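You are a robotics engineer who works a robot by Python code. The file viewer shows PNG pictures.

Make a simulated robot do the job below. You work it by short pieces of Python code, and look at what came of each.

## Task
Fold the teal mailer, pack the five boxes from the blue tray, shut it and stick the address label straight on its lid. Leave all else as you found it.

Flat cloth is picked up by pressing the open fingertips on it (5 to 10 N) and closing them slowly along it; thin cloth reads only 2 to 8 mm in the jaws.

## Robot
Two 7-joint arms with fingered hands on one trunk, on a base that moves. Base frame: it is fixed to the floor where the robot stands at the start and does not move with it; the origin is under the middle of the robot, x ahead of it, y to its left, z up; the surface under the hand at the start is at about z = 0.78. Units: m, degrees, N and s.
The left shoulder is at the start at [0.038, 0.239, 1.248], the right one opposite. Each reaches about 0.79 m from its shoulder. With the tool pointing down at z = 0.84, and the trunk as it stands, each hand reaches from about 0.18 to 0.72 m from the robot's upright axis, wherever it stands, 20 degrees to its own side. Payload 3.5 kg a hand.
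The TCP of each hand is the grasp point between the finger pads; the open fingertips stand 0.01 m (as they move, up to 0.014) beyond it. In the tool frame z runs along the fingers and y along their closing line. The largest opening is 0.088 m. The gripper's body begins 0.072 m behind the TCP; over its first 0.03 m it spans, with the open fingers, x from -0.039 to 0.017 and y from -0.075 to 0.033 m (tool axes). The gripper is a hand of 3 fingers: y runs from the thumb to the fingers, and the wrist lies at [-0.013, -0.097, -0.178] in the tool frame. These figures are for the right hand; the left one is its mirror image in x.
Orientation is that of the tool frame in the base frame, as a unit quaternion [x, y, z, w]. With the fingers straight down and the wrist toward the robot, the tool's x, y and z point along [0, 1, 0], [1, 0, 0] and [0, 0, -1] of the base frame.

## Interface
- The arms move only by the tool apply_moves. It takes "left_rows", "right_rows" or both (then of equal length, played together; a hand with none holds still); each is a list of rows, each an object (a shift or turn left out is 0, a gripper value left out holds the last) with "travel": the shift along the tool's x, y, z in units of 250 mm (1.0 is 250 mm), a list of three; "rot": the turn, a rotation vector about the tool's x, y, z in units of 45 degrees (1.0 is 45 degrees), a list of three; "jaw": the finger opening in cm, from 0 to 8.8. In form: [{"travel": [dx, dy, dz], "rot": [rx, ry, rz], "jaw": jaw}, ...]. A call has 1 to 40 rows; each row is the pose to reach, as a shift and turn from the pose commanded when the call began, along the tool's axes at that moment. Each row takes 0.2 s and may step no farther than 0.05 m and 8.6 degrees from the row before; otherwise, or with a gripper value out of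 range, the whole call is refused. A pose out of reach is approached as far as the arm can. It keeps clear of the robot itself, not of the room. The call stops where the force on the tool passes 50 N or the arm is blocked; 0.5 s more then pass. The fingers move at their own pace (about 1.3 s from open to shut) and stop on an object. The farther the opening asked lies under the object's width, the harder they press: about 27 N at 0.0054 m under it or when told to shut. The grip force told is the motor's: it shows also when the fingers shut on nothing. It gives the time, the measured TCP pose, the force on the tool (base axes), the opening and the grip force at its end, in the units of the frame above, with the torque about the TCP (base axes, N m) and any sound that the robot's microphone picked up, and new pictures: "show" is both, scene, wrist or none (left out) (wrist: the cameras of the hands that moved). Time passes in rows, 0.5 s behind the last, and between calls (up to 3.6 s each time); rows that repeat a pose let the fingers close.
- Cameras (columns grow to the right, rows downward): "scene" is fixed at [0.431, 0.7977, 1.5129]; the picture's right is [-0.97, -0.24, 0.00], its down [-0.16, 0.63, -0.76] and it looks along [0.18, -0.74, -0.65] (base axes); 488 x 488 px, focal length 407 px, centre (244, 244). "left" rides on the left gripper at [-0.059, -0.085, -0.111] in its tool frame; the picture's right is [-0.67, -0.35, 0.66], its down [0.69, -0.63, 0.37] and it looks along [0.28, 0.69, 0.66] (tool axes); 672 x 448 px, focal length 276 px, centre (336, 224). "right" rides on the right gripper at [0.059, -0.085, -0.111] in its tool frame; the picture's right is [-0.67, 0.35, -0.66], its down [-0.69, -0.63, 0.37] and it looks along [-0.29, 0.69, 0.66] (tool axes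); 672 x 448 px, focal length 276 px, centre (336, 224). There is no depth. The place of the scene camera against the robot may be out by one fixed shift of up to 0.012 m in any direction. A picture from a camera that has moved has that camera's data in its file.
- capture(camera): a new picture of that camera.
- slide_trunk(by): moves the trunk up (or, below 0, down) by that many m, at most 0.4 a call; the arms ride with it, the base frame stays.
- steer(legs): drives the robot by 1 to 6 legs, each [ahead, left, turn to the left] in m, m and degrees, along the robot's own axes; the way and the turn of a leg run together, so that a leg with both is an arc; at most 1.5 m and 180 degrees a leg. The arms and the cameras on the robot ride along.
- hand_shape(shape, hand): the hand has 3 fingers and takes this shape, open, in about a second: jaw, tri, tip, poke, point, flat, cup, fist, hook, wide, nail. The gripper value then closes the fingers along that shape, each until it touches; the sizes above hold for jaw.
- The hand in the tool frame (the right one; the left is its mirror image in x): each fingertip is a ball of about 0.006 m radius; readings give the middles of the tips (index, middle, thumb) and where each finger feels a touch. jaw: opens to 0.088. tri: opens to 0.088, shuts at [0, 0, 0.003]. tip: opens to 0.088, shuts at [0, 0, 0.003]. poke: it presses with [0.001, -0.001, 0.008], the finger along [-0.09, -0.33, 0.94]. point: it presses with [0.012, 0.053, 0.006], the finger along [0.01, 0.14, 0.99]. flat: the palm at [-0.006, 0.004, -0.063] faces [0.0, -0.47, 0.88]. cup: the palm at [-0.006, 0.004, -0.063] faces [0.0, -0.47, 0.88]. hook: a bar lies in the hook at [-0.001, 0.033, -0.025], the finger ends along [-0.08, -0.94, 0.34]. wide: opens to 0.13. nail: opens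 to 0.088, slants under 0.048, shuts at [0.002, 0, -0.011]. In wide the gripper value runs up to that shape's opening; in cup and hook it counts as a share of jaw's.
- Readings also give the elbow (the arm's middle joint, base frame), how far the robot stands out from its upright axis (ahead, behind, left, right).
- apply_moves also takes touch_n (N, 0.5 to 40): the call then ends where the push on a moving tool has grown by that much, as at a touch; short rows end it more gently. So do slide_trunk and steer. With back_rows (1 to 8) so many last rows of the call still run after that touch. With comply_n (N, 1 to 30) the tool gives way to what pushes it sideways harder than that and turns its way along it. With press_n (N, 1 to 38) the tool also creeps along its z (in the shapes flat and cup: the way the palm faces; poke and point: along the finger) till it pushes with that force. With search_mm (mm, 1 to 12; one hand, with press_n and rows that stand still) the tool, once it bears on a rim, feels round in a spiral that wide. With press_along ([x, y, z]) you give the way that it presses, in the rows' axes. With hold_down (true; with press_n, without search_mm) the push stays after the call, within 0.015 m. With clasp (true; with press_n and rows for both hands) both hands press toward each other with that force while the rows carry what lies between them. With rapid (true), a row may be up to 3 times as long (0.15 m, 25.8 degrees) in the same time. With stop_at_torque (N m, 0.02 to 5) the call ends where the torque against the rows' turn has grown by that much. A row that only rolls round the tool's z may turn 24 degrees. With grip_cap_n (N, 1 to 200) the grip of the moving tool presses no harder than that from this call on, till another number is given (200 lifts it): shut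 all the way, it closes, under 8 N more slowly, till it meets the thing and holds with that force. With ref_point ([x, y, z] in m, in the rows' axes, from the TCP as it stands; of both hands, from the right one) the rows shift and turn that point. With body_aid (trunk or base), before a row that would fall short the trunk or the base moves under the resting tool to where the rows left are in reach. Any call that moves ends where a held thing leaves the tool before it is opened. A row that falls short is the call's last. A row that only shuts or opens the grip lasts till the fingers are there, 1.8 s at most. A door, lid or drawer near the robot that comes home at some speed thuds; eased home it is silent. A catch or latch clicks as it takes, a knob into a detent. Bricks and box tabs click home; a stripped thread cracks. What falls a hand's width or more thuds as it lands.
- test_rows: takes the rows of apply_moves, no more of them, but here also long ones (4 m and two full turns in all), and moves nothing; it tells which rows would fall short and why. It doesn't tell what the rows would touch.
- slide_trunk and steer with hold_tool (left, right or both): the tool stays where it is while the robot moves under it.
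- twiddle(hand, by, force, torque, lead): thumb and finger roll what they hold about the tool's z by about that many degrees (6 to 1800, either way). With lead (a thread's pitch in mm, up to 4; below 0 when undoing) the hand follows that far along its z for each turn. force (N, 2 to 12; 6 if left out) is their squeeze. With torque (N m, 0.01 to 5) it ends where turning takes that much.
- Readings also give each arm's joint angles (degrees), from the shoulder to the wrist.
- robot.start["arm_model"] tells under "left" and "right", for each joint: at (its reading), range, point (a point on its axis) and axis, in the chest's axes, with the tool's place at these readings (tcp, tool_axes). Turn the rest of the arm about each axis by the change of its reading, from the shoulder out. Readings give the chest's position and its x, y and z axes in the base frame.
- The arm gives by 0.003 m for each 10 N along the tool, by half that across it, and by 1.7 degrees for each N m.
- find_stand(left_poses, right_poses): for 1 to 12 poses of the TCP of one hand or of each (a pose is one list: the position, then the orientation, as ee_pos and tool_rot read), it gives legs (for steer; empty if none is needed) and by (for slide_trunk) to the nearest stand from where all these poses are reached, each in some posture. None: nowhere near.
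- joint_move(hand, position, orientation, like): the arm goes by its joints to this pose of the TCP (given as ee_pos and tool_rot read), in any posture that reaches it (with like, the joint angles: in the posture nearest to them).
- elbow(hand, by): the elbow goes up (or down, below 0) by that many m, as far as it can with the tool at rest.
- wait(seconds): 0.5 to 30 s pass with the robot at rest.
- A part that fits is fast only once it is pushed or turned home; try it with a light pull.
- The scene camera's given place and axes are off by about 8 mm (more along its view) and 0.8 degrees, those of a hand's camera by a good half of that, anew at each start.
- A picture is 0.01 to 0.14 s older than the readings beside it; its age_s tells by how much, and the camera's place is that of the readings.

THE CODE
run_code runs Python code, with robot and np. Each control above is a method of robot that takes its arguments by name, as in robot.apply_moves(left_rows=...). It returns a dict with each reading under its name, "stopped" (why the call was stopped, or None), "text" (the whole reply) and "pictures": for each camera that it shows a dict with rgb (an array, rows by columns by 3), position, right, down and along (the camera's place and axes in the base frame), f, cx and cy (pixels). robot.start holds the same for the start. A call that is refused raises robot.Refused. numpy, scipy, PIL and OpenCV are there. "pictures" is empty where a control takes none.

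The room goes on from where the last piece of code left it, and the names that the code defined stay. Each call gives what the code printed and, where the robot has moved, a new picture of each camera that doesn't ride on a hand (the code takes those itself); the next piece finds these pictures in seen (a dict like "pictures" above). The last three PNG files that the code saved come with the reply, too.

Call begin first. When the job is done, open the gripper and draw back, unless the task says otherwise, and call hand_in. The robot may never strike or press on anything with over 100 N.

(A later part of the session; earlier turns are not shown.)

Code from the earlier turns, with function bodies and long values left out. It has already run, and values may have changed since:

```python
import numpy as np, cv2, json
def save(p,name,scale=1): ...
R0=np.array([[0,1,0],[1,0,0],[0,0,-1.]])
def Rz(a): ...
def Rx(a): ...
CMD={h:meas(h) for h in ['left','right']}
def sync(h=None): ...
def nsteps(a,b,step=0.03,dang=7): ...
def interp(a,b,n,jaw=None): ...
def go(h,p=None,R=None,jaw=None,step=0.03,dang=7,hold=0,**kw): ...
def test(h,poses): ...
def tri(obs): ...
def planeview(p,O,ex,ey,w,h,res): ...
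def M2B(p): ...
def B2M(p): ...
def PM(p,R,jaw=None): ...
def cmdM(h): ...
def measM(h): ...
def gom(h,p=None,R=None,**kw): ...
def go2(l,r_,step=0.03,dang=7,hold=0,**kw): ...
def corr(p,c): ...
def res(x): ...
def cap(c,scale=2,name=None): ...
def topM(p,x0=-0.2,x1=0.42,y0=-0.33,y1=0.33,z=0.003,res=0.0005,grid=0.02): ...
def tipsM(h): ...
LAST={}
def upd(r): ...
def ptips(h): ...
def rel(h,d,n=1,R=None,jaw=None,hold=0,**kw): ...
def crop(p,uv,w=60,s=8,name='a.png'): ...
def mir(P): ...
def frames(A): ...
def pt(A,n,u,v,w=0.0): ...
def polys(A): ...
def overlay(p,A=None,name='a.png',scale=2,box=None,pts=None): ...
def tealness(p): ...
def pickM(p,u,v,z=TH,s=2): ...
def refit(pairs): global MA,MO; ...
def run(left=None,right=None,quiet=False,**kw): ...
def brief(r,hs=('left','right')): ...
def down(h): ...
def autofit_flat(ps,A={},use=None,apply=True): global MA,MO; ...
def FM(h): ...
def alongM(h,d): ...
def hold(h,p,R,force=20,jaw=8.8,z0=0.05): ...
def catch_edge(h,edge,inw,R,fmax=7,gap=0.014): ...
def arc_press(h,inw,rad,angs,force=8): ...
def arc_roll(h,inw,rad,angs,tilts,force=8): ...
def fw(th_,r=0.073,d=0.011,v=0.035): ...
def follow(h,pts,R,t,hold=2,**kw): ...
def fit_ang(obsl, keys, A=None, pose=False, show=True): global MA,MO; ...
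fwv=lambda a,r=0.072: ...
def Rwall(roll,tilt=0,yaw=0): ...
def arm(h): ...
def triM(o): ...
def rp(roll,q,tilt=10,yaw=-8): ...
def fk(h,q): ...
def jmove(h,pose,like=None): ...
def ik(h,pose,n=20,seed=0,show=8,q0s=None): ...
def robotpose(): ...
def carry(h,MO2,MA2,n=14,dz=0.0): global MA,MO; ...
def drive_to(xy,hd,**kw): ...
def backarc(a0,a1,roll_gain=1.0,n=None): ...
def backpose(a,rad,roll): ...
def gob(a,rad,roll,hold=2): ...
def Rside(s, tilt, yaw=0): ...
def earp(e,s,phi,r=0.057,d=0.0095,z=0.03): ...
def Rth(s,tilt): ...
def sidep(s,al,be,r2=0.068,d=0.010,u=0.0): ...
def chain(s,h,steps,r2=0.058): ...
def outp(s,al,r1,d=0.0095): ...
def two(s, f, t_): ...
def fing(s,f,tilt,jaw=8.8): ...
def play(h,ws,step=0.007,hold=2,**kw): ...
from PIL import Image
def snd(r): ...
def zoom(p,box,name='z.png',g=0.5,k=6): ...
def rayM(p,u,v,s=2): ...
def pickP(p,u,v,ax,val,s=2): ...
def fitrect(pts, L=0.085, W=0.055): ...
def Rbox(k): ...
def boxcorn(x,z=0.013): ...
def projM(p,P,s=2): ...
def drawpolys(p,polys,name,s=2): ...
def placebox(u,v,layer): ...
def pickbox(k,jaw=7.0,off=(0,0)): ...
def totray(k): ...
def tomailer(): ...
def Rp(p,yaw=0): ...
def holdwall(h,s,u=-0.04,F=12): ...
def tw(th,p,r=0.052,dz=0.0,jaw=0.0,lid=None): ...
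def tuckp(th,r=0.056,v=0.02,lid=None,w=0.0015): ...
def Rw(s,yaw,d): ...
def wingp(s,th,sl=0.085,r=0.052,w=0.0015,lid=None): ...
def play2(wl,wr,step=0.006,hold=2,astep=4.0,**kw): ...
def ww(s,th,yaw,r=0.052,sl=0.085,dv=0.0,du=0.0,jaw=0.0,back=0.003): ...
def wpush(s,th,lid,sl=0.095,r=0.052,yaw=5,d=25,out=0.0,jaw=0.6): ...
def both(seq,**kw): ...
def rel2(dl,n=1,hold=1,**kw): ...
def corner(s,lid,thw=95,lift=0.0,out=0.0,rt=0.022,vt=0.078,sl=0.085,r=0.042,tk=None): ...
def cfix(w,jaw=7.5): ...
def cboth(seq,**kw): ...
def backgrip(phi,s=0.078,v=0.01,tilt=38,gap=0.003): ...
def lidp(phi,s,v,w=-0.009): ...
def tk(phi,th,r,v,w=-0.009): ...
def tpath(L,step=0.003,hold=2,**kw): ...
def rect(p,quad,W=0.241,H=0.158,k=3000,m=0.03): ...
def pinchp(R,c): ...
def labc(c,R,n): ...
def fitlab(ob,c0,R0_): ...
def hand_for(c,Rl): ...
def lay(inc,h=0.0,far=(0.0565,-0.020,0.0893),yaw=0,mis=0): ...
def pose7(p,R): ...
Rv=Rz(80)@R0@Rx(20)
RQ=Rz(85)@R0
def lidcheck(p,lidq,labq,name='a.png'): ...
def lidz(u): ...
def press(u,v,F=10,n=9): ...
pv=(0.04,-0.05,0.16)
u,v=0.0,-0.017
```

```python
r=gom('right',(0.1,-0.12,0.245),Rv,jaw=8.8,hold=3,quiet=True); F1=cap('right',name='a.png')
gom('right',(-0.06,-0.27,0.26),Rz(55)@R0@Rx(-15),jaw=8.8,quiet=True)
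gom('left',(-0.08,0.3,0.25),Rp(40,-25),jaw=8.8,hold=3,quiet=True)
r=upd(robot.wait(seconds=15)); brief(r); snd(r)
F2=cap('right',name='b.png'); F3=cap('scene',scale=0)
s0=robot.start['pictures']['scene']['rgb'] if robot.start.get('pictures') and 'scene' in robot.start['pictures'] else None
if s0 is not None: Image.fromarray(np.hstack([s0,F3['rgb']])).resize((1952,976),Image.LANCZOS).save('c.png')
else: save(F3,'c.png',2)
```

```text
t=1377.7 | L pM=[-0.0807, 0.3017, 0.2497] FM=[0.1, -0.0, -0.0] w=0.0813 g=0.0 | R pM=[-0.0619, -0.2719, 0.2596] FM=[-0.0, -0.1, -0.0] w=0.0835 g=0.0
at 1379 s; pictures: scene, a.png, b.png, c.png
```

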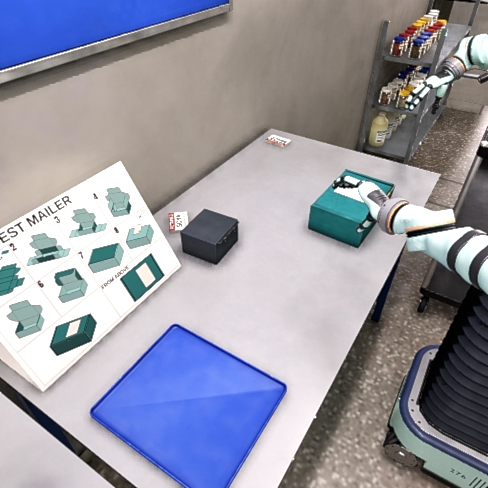

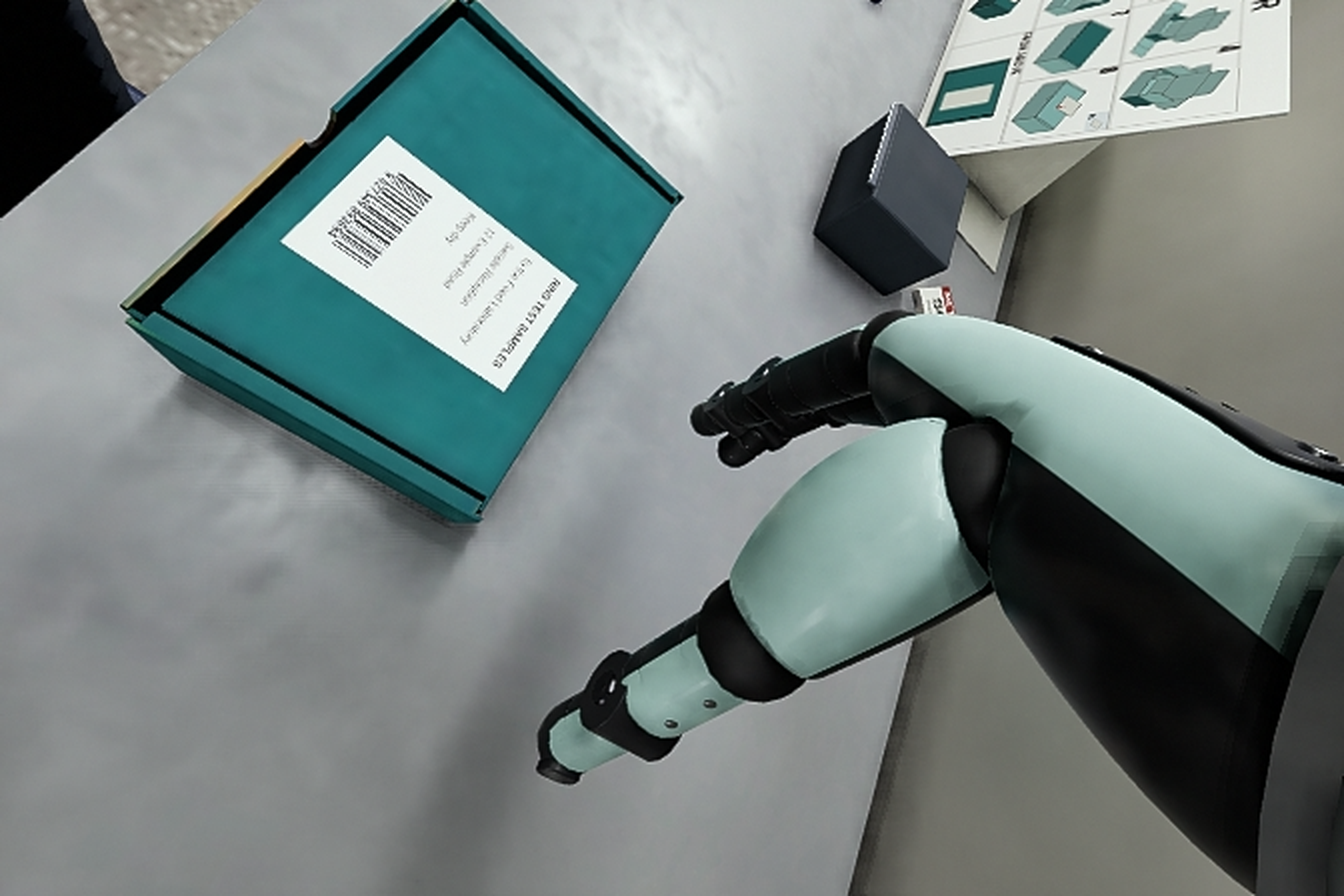

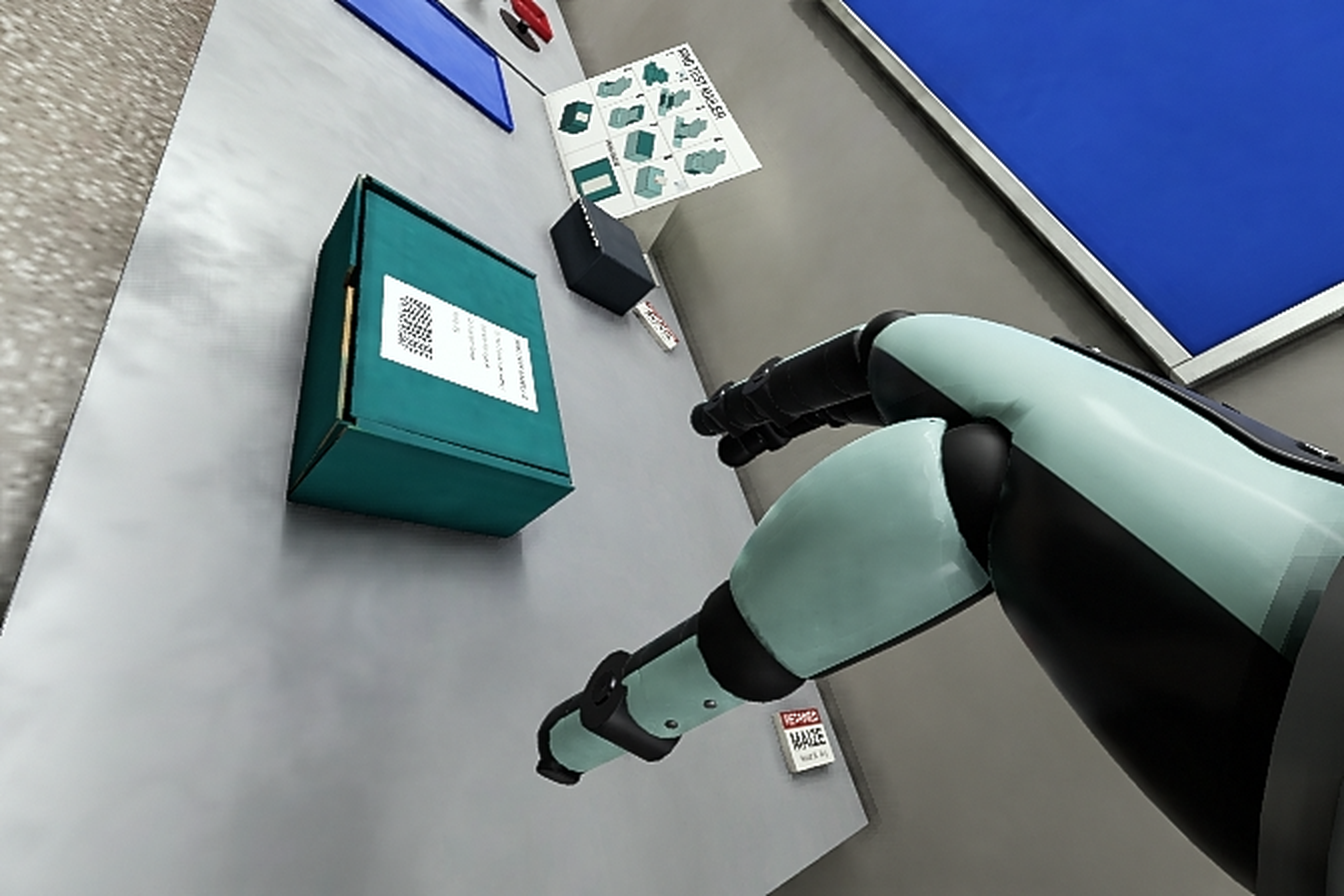

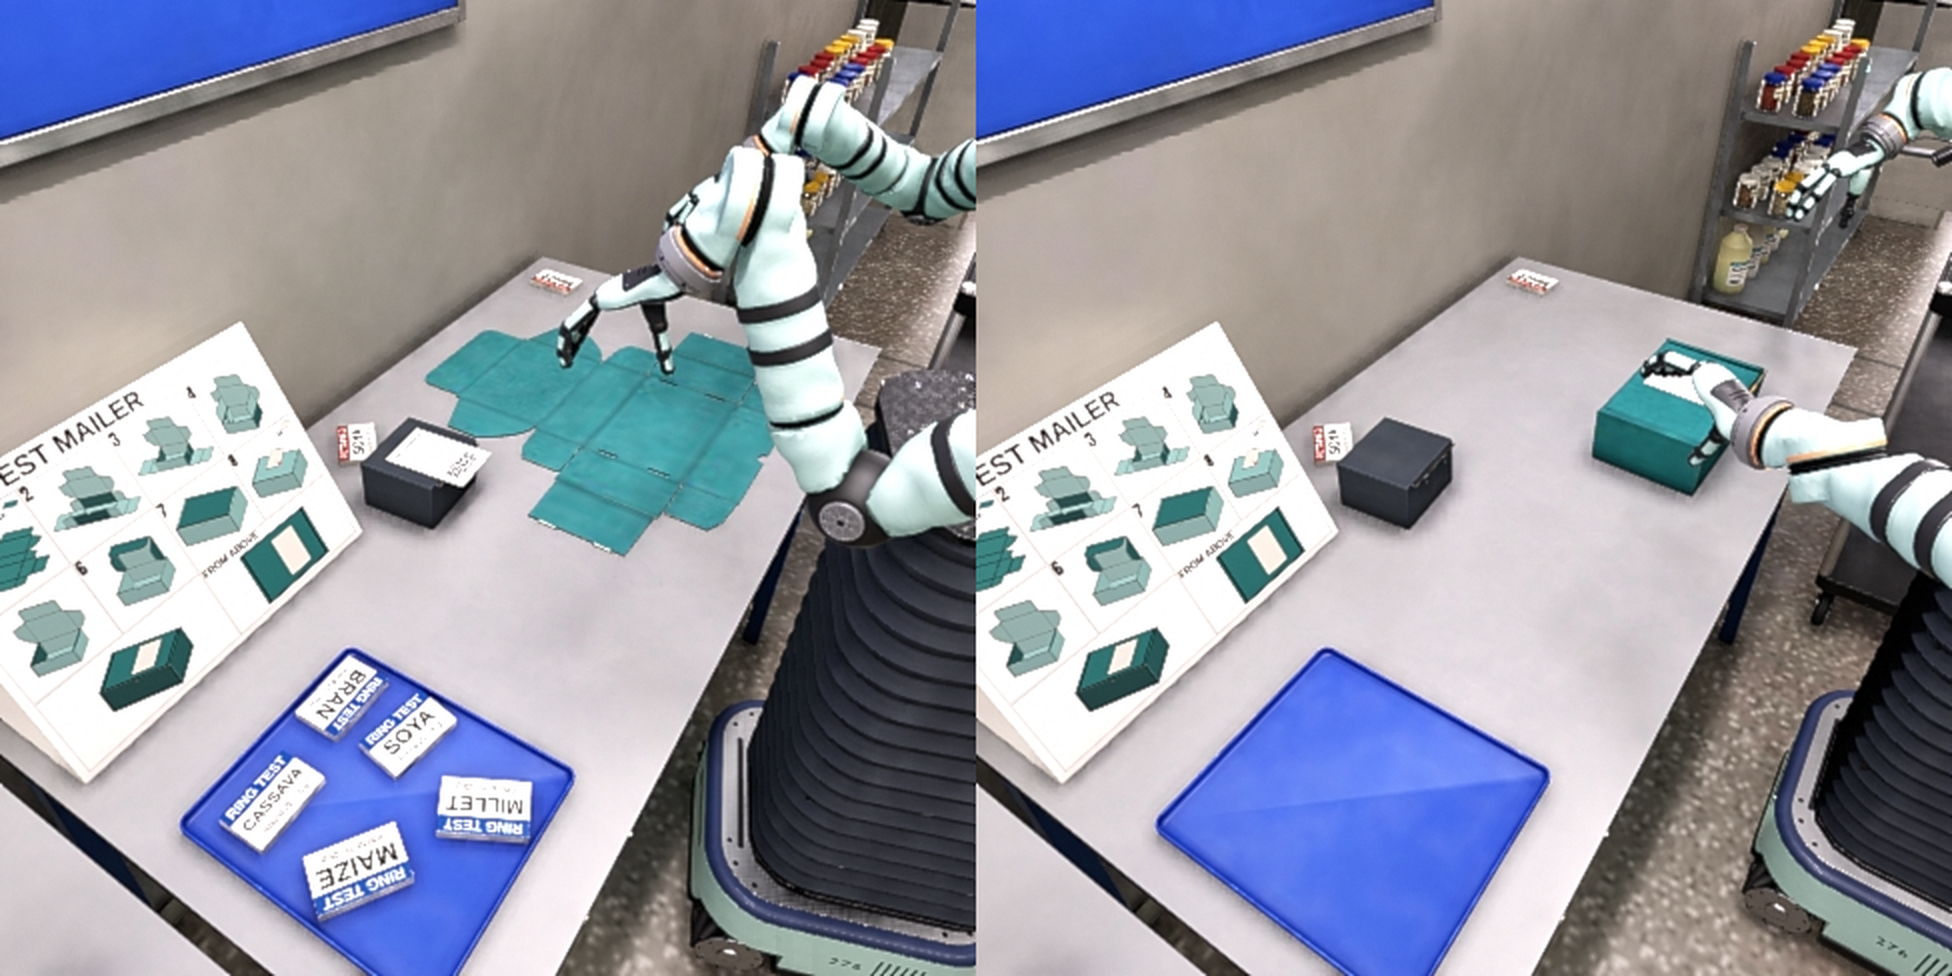

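```python
lidcheck(F1,[(162,305),(485,497),(675,205),(461,17)],[(281,241),(503,392),(578,286),(387,135)])
```

```text
[[-0.06040000170469284, -0.0560000017285347], [0.053199999034404755, -0.057100001722574234], [0.05400000140070915, 0.018699999898672104], [-0.060100000351667404, 0.020500000566244125]] centre [-0.0033 -0.0185]
yaw long [-0.58, -0.92] short [-0.24, -0.57]
at 1379 s; pictures: a.png
```

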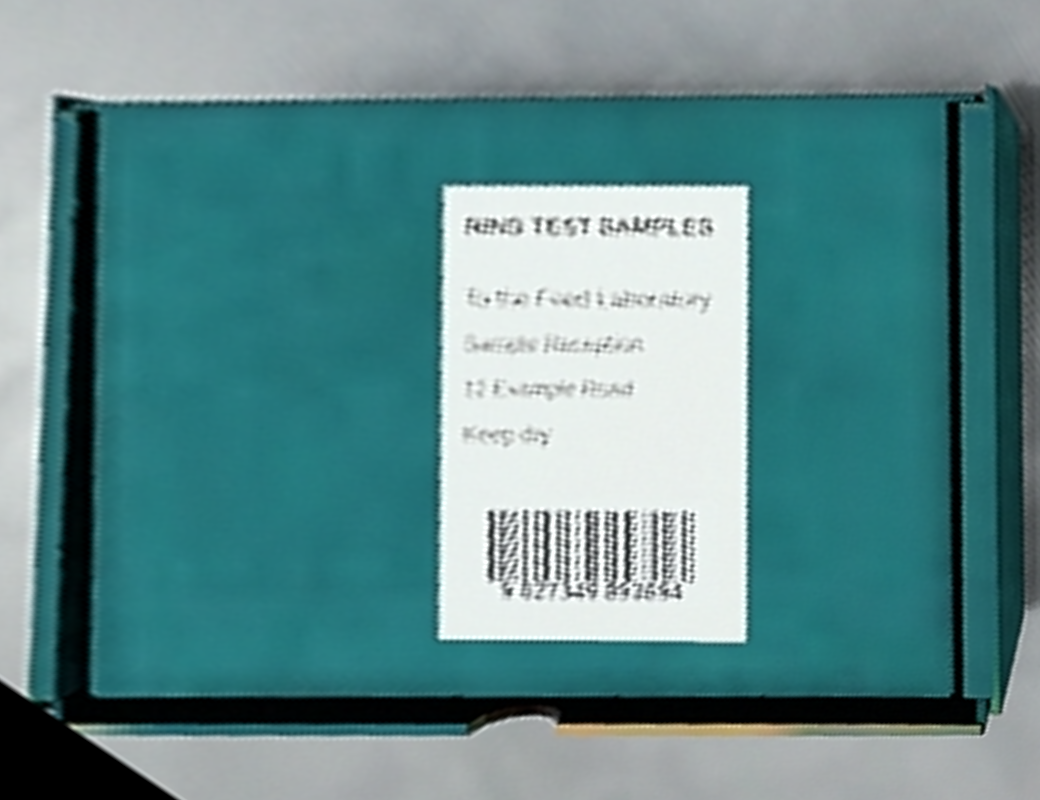

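Request:
hand_in()

```text
Handed in.
```

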